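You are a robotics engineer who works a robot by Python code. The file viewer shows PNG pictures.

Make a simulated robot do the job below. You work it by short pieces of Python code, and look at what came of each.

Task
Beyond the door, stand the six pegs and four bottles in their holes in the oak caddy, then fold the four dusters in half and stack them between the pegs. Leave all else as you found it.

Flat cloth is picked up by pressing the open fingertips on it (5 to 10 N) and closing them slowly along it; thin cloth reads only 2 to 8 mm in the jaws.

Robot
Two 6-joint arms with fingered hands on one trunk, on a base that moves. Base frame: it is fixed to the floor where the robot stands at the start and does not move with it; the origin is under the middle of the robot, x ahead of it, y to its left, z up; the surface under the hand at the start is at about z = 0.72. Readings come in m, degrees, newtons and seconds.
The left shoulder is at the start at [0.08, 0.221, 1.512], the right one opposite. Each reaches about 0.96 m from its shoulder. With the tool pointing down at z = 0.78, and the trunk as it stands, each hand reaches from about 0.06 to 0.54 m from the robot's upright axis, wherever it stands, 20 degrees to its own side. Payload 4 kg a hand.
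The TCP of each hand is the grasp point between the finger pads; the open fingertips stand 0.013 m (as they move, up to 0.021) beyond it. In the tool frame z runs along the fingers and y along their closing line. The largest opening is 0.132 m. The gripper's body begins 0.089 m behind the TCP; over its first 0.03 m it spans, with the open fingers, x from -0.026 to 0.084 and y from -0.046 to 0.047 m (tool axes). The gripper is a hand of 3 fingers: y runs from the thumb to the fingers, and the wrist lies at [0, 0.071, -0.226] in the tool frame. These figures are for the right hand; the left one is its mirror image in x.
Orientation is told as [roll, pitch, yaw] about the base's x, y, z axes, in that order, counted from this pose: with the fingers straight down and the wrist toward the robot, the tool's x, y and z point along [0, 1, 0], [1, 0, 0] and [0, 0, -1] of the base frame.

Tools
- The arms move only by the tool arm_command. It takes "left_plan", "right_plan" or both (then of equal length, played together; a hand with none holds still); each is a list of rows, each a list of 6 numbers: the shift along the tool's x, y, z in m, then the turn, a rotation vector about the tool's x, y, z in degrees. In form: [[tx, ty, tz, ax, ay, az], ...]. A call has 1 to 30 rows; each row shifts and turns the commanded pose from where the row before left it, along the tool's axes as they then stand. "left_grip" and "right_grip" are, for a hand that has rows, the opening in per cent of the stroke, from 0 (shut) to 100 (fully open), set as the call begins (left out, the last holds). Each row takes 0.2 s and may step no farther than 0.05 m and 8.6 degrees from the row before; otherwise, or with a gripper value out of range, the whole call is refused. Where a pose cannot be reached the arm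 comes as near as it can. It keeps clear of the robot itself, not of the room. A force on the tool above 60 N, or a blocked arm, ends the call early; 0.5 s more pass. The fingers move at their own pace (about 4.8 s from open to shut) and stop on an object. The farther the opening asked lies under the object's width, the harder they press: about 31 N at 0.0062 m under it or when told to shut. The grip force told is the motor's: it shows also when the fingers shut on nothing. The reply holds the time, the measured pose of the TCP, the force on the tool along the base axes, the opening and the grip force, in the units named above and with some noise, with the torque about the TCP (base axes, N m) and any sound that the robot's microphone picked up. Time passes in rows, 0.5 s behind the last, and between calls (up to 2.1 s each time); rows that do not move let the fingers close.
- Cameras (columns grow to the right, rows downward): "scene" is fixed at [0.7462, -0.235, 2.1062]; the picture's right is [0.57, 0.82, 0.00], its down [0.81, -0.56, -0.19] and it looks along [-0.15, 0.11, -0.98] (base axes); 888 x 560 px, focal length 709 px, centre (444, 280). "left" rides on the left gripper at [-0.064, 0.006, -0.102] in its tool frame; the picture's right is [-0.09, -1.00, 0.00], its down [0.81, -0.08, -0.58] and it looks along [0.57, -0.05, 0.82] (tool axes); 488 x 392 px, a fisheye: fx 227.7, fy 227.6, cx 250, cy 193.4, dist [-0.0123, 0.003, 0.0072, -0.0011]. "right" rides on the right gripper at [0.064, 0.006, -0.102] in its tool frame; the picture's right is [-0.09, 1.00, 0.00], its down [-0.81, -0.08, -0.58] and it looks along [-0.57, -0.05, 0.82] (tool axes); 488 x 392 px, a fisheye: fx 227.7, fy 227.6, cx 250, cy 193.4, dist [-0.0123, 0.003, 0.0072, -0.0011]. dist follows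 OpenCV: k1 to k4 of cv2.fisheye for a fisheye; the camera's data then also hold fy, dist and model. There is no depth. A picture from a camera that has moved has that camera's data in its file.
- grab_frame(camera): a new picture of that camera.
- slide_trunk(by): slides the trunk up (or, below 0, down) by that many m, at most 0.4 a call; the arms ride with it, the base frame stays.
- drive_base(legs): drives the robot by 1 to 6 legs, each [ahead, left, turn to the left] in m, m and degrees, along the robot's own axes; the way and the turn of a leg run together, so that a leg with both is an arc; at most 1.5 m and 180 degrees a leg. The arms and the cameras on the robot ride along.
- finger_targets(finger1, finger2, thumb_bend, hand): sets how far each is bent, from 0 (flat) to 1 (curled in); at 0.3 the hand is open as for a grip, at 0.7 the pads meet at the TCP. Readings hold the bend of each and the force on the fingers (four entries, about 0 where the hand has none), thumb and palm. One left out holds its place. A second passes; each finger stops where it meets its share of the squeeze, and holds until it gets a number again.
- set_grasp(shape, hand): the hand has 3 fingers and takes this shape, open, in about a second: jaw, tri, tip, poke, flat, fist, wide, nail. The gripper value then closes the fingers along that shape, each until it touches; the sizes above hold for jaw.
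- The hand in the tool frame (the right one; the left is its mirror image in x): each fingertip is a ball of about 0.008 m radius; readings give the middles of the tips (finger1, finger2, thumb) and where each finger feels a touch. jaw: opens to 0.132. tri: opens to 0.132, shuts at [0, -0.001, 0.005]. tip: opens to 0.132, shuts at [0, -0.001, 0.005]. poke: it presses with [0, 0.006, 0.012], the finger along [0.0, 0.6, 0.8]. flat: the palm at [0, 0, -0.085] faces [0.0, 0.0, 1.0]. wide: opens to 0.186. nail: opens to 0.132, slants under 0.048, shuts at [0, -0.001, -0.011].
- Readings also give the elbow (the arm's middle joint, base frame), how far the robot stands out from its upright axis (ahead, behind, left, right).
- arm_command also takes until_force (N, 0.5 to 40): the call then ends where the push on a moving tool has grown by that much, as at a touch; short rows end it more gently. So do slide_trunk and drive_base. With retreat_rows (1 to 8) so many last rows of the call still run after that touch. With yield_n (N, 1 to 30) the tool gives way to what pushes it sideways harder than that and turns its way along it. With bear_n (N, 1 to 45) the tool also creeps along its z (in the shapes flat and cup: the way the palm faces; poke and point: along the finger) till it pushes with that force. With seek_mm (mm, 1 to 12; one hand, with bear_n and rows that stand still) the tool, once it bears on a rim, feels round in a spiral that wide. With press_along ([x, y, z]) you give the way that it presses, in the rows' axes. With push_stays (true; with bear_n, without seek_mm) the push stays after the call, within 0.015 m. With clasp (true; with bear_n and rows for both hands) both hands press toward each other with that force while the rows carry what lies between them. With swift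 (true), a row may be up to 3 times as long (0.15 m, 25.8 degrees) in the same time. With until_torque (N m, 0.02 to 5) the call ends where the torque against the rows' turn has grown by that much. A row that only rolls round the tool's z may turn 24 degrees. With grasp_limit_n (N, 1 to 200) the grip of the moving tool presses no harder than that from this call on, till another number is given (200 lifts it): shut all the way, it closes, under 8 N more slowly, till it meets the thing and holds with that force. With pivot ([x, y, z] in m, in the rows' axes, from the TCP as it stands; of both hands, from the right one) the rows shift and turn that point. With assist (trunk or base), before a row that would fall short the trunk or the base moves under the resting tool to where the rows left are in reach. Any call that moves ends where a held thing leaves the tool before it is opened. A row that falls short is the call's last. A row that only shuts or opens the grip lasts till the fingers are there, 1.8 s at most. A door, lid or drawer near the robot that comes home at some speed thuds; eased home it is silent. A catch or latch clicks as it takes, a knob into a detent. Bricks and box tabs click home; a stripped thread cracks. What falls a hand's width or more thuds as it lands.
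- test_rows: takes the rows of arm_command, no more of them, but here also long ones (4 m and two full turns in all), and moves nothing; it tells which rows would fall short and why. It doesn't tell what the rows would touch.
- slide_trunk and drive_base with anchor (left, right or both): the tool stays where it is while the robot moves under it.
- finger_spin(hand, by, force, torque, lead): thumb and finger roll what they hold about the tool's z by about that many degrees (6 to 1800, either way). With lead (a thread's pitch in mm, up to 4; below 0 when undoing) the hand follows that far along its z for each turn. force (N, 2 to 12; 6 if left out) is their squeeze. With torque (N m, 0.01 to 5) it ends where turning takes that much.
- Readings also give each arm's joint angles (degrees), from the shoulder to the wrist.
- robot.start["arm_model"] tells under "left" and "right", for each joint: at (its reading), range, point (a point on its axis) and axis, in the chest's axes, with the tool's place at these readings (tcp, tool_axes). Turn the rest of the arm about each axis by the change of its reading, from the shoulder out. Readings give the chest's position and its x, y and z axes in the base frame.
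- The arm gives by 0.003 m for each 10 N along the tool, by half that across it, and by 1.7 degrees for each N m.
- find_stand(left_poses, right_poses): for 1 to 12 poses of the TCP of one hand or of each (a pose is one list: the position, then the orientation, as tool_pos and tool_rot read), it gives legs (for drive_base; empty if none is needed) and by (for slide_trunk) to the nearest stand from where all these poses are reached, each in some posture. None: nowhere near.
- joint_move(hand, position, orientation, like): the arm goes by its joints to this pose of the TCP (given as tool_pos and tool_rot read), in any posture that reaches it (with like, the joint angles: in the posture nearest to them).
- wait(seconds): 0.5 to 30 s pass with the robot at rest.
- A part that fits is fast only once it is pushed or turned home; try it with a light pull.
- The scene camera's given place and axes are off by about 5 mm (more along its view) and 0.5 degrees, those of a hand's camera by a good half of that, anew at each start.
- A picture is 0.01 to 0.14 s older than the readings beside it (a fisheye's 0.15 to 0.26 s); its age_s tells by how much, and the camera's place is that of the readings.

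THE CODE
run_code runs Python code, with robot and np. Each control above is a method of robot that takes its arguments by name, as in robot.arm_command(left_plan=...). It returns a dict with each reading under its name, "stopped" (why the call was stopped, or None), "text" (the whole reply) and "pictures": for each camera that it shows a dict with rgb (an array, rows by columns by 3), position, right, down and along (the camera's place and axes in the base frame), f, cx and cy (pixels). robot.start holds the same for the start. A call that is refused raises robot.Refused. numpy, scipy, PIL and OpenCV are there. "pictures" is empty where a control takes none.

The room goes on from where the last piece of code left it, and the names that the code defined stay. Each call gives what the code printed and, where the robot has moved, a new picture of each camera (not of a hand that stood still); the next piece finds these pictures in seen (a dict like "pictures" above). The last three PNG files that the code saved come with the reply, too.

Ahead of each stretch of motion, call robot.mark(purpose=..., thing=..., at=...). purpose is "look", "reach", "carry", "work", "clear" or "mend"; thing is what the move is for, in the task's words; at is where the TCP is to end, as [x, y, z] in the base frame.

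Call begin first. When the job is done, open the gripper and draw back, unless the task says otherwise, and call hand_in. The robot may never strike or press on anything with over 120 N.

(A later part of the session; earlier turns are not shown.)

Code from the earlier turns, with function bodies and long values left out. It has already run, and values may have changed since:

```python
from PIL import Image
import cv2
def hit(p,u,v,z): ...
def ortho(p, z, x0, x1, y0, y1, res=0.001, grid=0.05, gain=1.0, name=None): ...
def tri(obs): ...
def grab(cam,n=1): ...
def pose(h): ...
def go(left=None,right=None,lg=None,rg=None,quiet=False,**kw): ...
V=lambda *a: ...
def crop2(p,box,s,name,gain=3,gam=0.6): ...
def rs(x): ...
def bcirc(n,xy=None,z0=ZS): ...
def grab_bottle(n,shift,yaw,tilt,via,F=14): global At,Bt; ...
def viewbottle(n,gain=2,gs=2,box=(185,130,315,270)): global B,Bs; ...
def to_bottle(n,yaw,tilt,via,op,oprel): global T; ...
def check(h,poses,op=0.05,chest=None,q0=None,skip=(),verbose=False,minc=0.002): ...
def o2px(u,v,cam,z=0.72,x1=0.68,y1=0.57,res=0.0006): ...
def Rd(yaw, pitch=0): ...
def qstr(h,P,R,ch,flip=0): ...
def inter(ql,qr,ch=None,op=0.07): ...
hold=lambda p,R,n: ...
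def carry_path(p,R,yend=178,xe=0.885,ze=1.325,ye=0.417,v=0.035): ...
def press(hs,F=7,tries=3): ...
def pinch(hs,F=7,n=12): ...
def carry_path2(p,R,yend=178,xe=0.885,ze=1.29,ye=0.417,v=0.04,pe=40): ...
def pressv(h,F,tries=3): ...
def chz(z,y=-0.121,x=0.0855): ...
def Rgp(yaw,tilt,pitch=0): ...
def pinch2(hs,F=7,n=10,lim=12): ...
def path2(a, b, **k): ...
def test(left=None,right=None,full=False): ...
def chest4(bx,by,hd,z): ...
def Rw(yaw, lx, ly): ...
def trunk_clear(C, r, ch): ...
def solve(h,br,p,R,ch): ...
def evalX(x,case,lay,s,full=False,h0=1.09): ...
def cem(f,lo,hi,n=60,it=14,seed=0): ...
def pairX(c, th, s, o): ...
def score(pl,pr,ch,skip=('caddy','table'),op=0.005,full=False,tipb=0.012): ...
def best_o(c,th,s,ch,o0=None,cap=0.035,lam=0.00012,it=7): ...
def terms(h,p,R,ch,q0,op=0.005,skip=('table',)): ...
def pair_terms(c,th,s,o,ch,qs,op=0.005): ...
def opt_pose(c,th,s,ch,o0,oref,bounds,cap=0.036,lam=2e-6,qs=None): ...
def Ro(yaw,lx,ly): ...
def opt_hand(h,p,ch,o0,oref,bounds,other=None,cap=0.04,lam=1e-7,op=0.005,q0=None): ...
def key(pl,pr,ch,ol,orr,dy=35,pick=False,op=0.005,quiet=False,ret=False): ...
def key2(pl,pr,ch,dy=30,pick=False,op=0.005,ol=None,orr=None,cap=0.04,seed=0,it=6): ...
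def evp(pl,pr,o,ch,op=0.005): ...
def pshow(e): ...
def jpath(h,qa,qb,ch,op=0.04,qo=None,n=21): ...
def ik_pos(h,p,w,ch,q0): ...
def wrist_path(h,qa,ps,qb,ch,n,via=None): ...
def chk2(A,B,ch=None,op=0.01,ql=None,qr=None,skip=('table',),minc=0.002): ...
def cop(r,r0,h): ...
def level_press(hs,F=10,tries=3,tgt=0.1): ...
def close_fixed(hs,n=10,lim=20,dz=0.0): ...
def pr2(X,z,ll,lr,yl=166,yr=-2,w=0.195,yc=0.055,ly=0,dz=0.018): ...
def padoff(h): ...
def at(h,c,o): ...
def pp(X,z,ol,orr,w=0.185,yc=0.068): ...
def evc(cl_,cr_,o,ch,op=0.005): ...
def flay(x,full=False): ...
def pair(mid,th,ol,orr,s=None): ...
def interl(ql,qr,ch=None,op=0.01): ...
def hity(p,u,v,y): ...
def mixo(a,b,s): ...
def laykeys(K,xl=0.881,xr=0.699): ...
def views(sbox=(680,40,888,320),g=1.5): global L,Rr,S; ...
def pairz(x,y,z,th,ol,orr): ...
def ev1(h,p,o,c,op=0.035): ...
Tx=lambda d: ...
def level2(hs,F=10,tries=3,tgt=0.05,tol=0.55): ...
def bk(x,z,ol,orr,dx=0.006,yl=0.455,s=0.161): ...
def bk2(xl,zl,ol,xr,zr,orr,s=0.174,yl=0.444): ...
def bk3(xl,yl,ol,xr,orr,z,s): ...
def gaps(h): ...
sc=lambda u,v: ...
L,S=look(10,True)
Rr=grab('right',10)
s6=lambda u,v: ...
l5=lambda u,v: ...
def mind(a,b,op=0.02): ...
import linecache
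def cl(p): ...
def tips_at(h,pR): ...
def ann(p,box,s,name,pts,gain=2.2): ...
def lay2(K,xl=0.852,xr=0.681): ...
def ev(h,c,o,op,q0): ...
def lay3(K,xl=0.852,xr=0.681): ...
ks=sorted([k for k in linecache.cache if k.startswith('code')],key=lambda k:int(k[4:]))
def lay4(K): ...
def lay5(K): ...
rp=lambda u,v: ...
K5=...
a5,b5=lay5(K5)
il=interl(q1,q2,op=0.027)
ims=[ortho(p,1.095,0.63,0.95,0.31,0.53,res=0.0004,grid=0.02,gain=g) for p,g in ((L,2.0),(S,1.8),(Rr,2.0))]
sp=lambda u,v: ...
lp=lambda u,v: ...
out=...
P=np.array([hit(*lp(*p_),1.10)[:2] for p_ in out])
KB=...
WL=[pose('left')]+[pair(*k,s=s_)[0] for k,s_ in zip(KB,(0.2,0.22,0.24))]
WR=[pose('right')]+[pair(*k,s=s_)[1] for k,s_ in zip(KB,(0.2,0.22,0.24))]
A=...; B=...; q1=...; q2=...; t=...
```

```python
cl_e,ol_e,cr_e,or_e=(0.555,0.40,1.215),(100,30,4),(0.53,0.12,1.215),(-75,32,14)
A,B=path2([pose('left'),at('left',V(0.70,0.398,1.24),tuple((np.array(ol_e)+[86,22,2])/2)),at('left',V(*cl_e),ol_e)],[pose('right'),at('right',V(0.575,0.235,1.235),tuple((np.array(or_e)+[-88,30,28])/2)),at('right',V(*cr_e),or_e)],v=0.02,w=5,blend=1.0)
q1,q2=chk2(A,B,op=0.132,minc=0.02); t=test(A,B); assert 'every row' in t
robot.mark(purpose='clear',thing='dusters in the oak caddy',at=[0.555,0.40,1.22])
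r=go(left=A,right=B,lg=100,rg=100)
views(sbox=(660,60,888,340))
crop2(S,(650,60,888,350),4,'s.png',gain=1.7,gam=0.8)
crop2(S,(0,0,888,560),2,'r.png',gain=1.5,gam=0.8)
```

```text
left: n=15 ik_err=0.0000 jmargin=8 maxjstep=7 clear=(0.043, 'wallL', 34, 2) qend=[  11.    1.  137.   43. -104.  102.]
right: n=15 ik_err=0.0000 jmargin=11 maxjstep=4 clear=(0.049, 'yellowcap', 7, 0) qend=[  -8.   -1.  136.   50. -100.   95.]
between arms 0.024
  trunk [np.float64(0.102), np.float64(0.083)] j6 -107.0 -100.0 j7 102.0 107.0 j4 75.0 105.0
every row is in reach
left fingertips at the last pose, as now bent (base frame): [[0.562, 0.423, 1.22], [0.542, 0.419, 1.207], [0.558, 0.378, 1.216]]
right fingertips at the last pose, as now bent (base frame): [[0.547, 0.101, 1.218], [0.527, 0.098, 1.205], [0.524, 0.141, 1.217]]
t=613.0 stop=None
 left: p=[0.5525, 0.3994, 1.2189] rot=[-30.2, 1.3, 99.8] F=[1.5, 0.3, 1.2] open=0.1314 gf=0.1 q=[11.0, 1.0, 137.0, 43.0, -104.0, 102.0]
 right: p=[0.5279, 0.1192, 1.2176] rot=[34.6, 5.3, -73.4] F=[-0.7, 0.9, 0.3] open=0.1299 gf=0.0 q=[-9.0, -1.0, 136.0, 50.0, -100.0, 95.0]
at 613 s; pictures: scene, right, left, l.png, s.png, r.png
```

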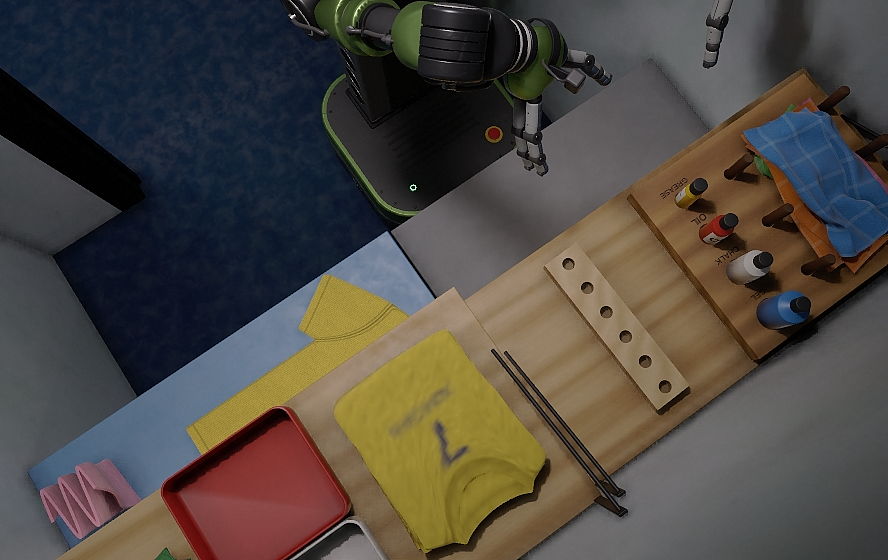

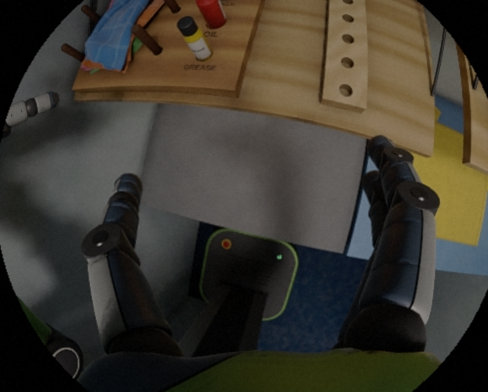

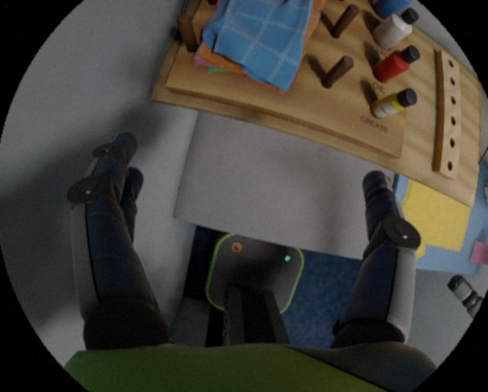

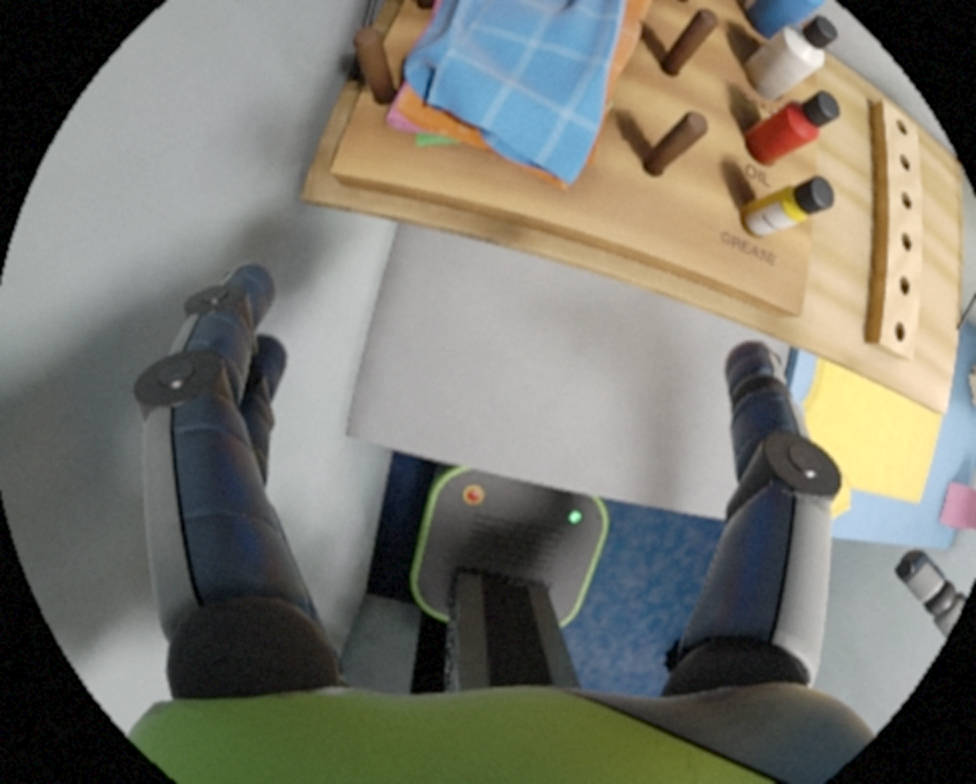

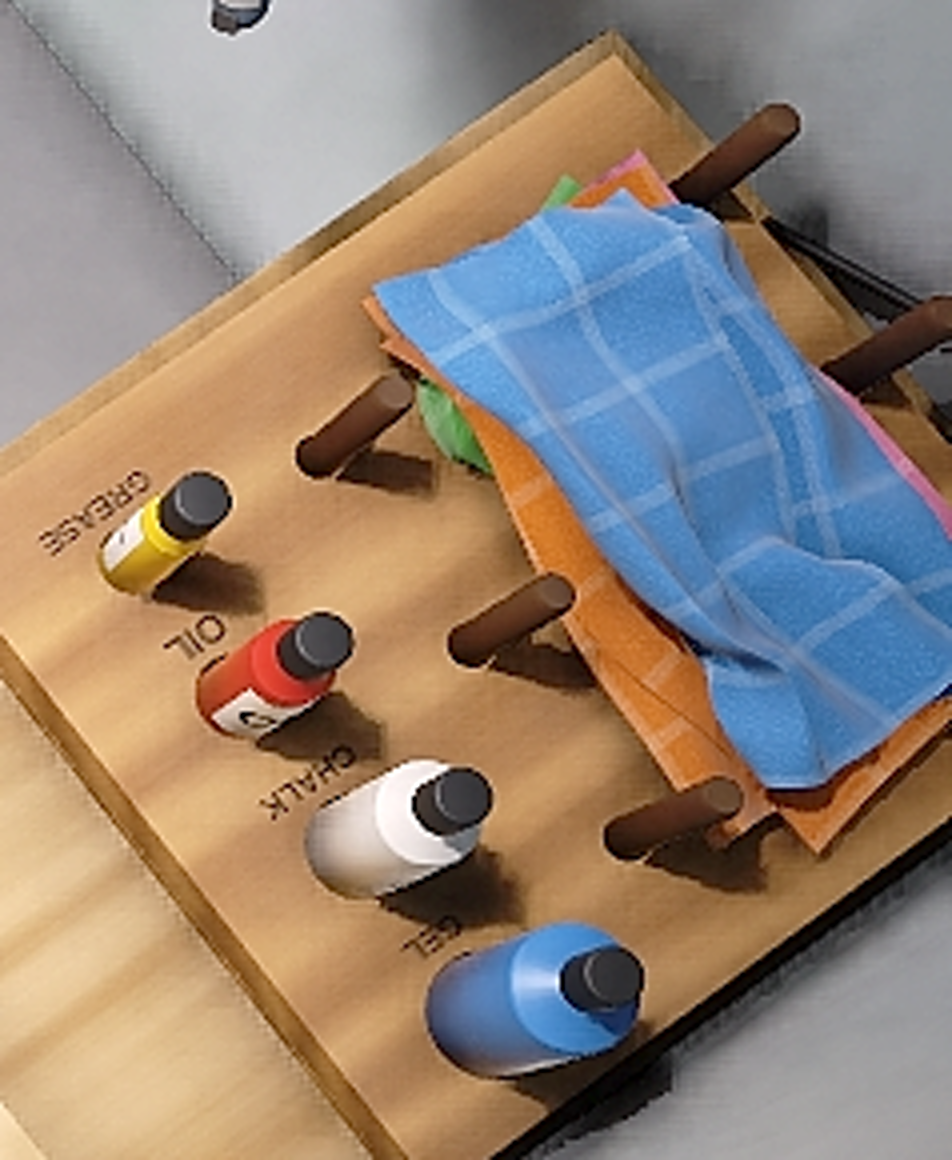

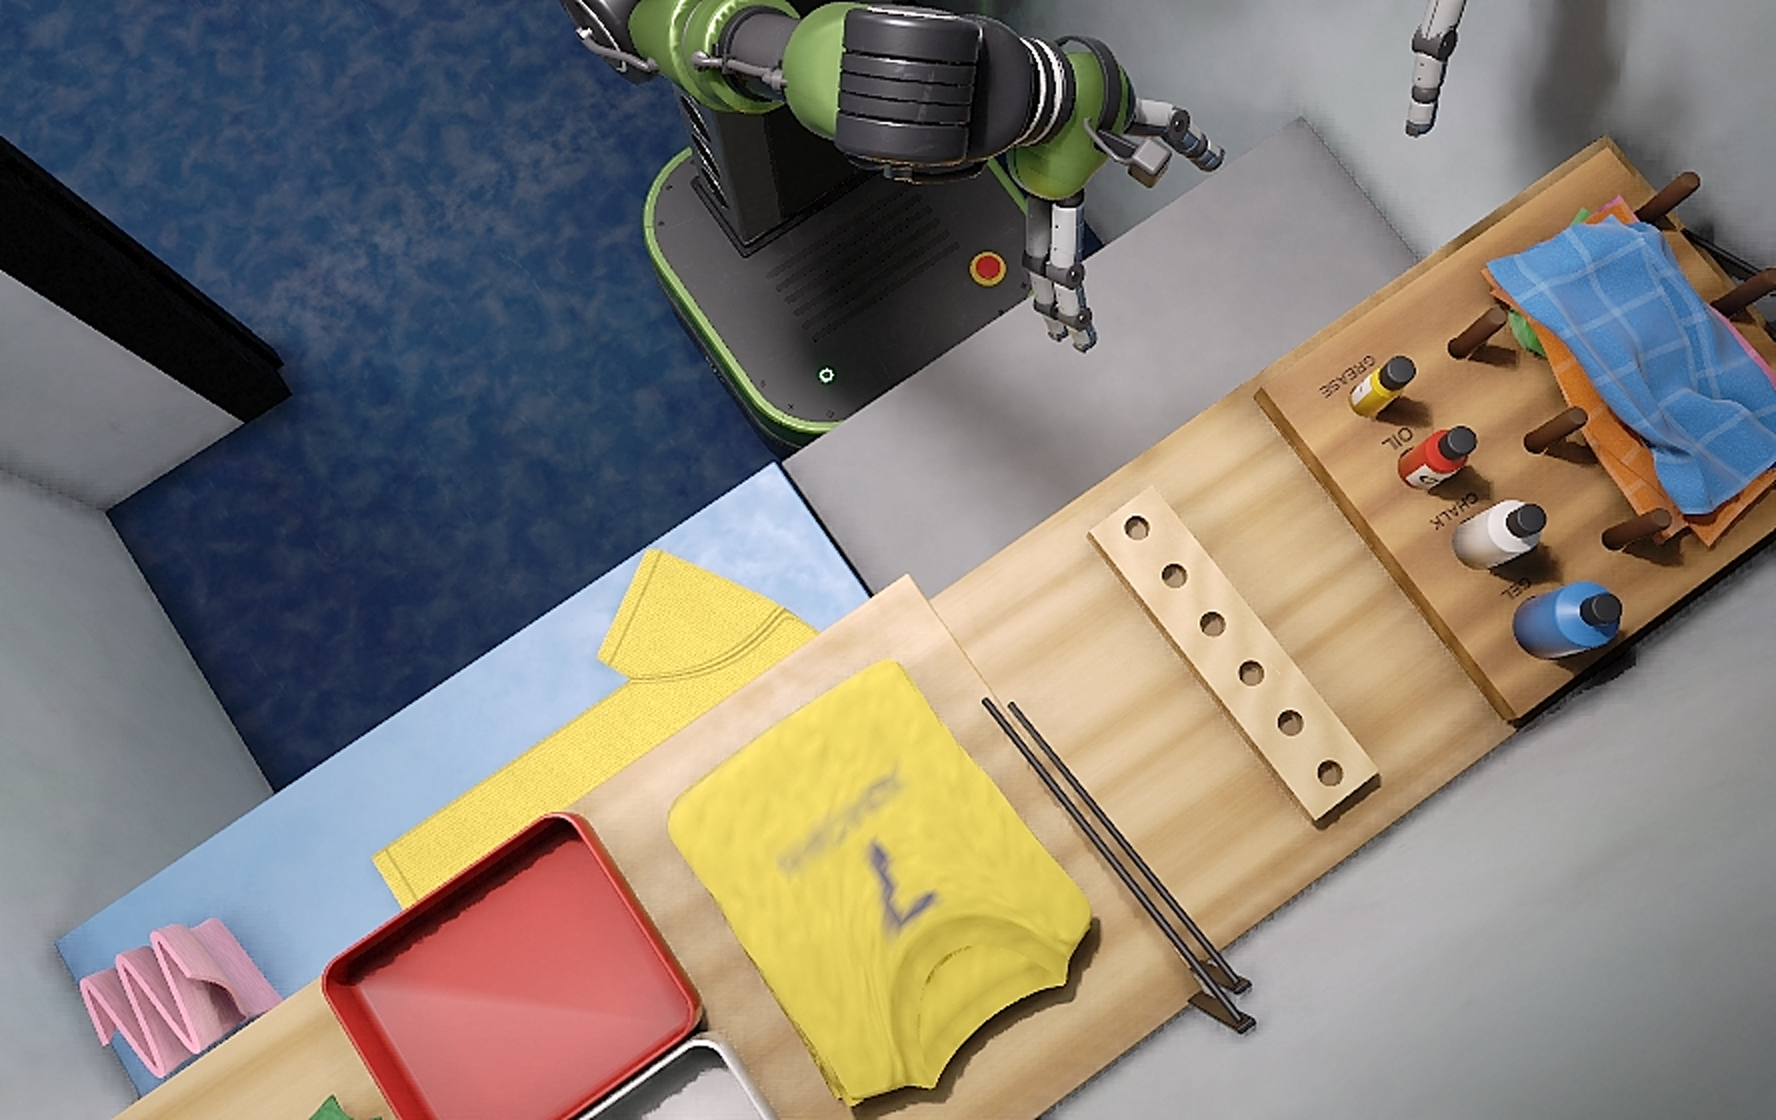

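```python
a0=robot.start['pictures']['scene']['rgb']; a1=grab('scene',4)['rgb']
g=lambda x:np.clip(255*(np.asarray(x)/255.*1.5)**0.8,0,255).astype(np.uint8)
Image.fromarray(np.vstack([g(a0),g(a1)])).save('s.png')
dd=np.abs(cv2.GaussianBlur(np.asarray(a0,np.float32),(0,0),1)-cv2.GaussianBlur(np.asarray(a1,np.float32),(0,0),1)).max(2)
Image.fromarray(np.clip(dd*4,0,255).astype(np.uint8)).save('l.png')
```

```text
at 613 s; pictures: s.png, l.png
```

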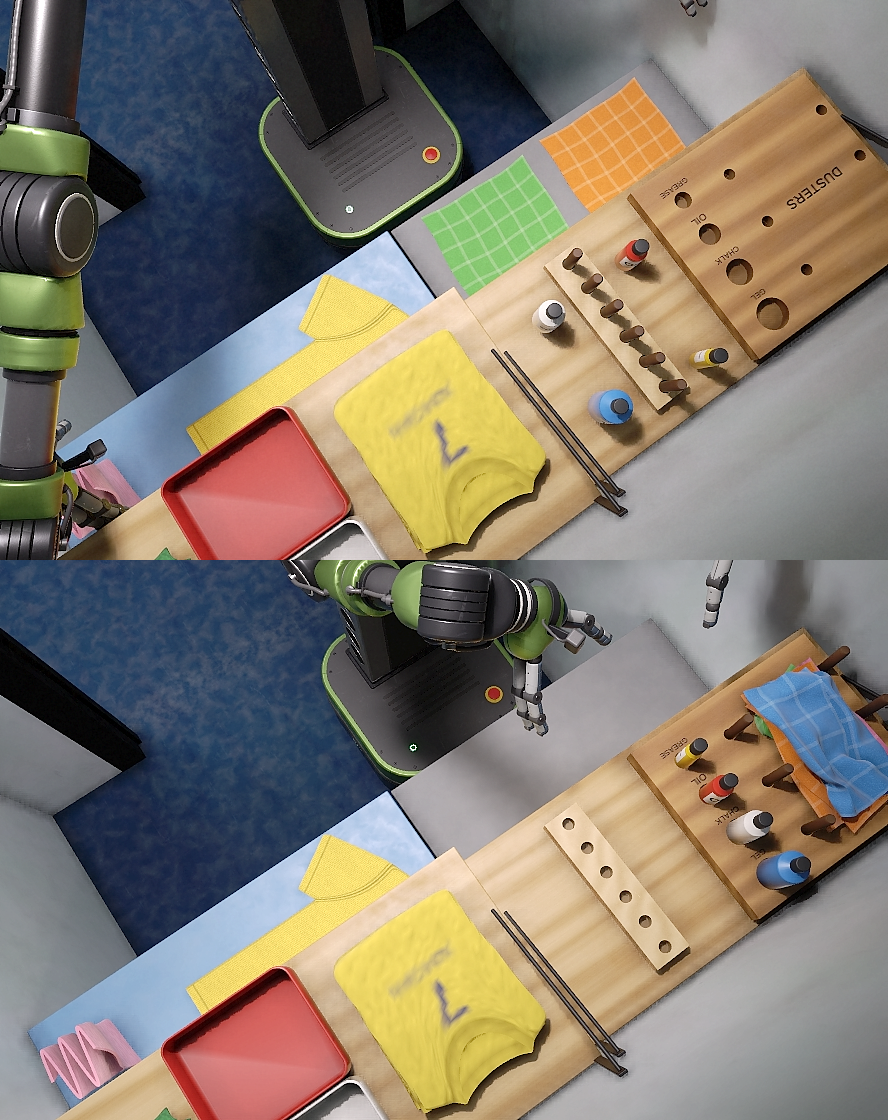

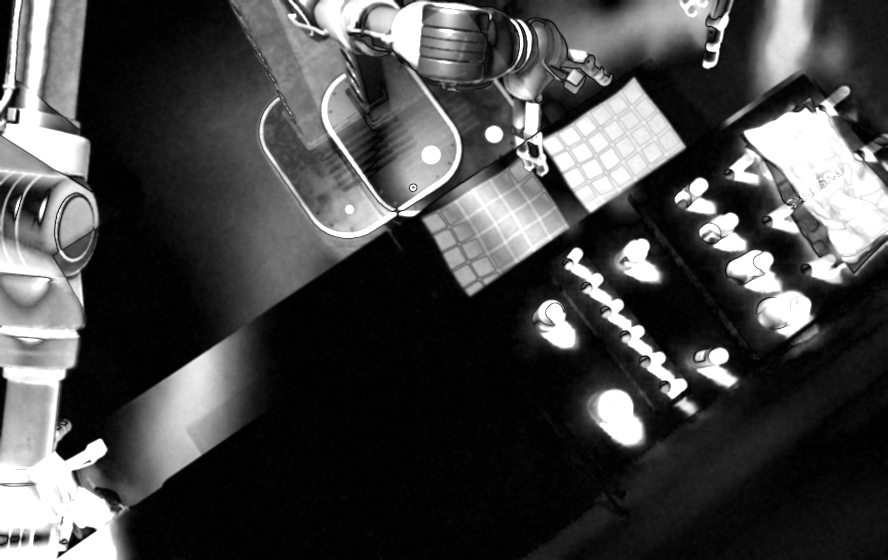

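Request:
hand_in()

```text
Handed in.
```

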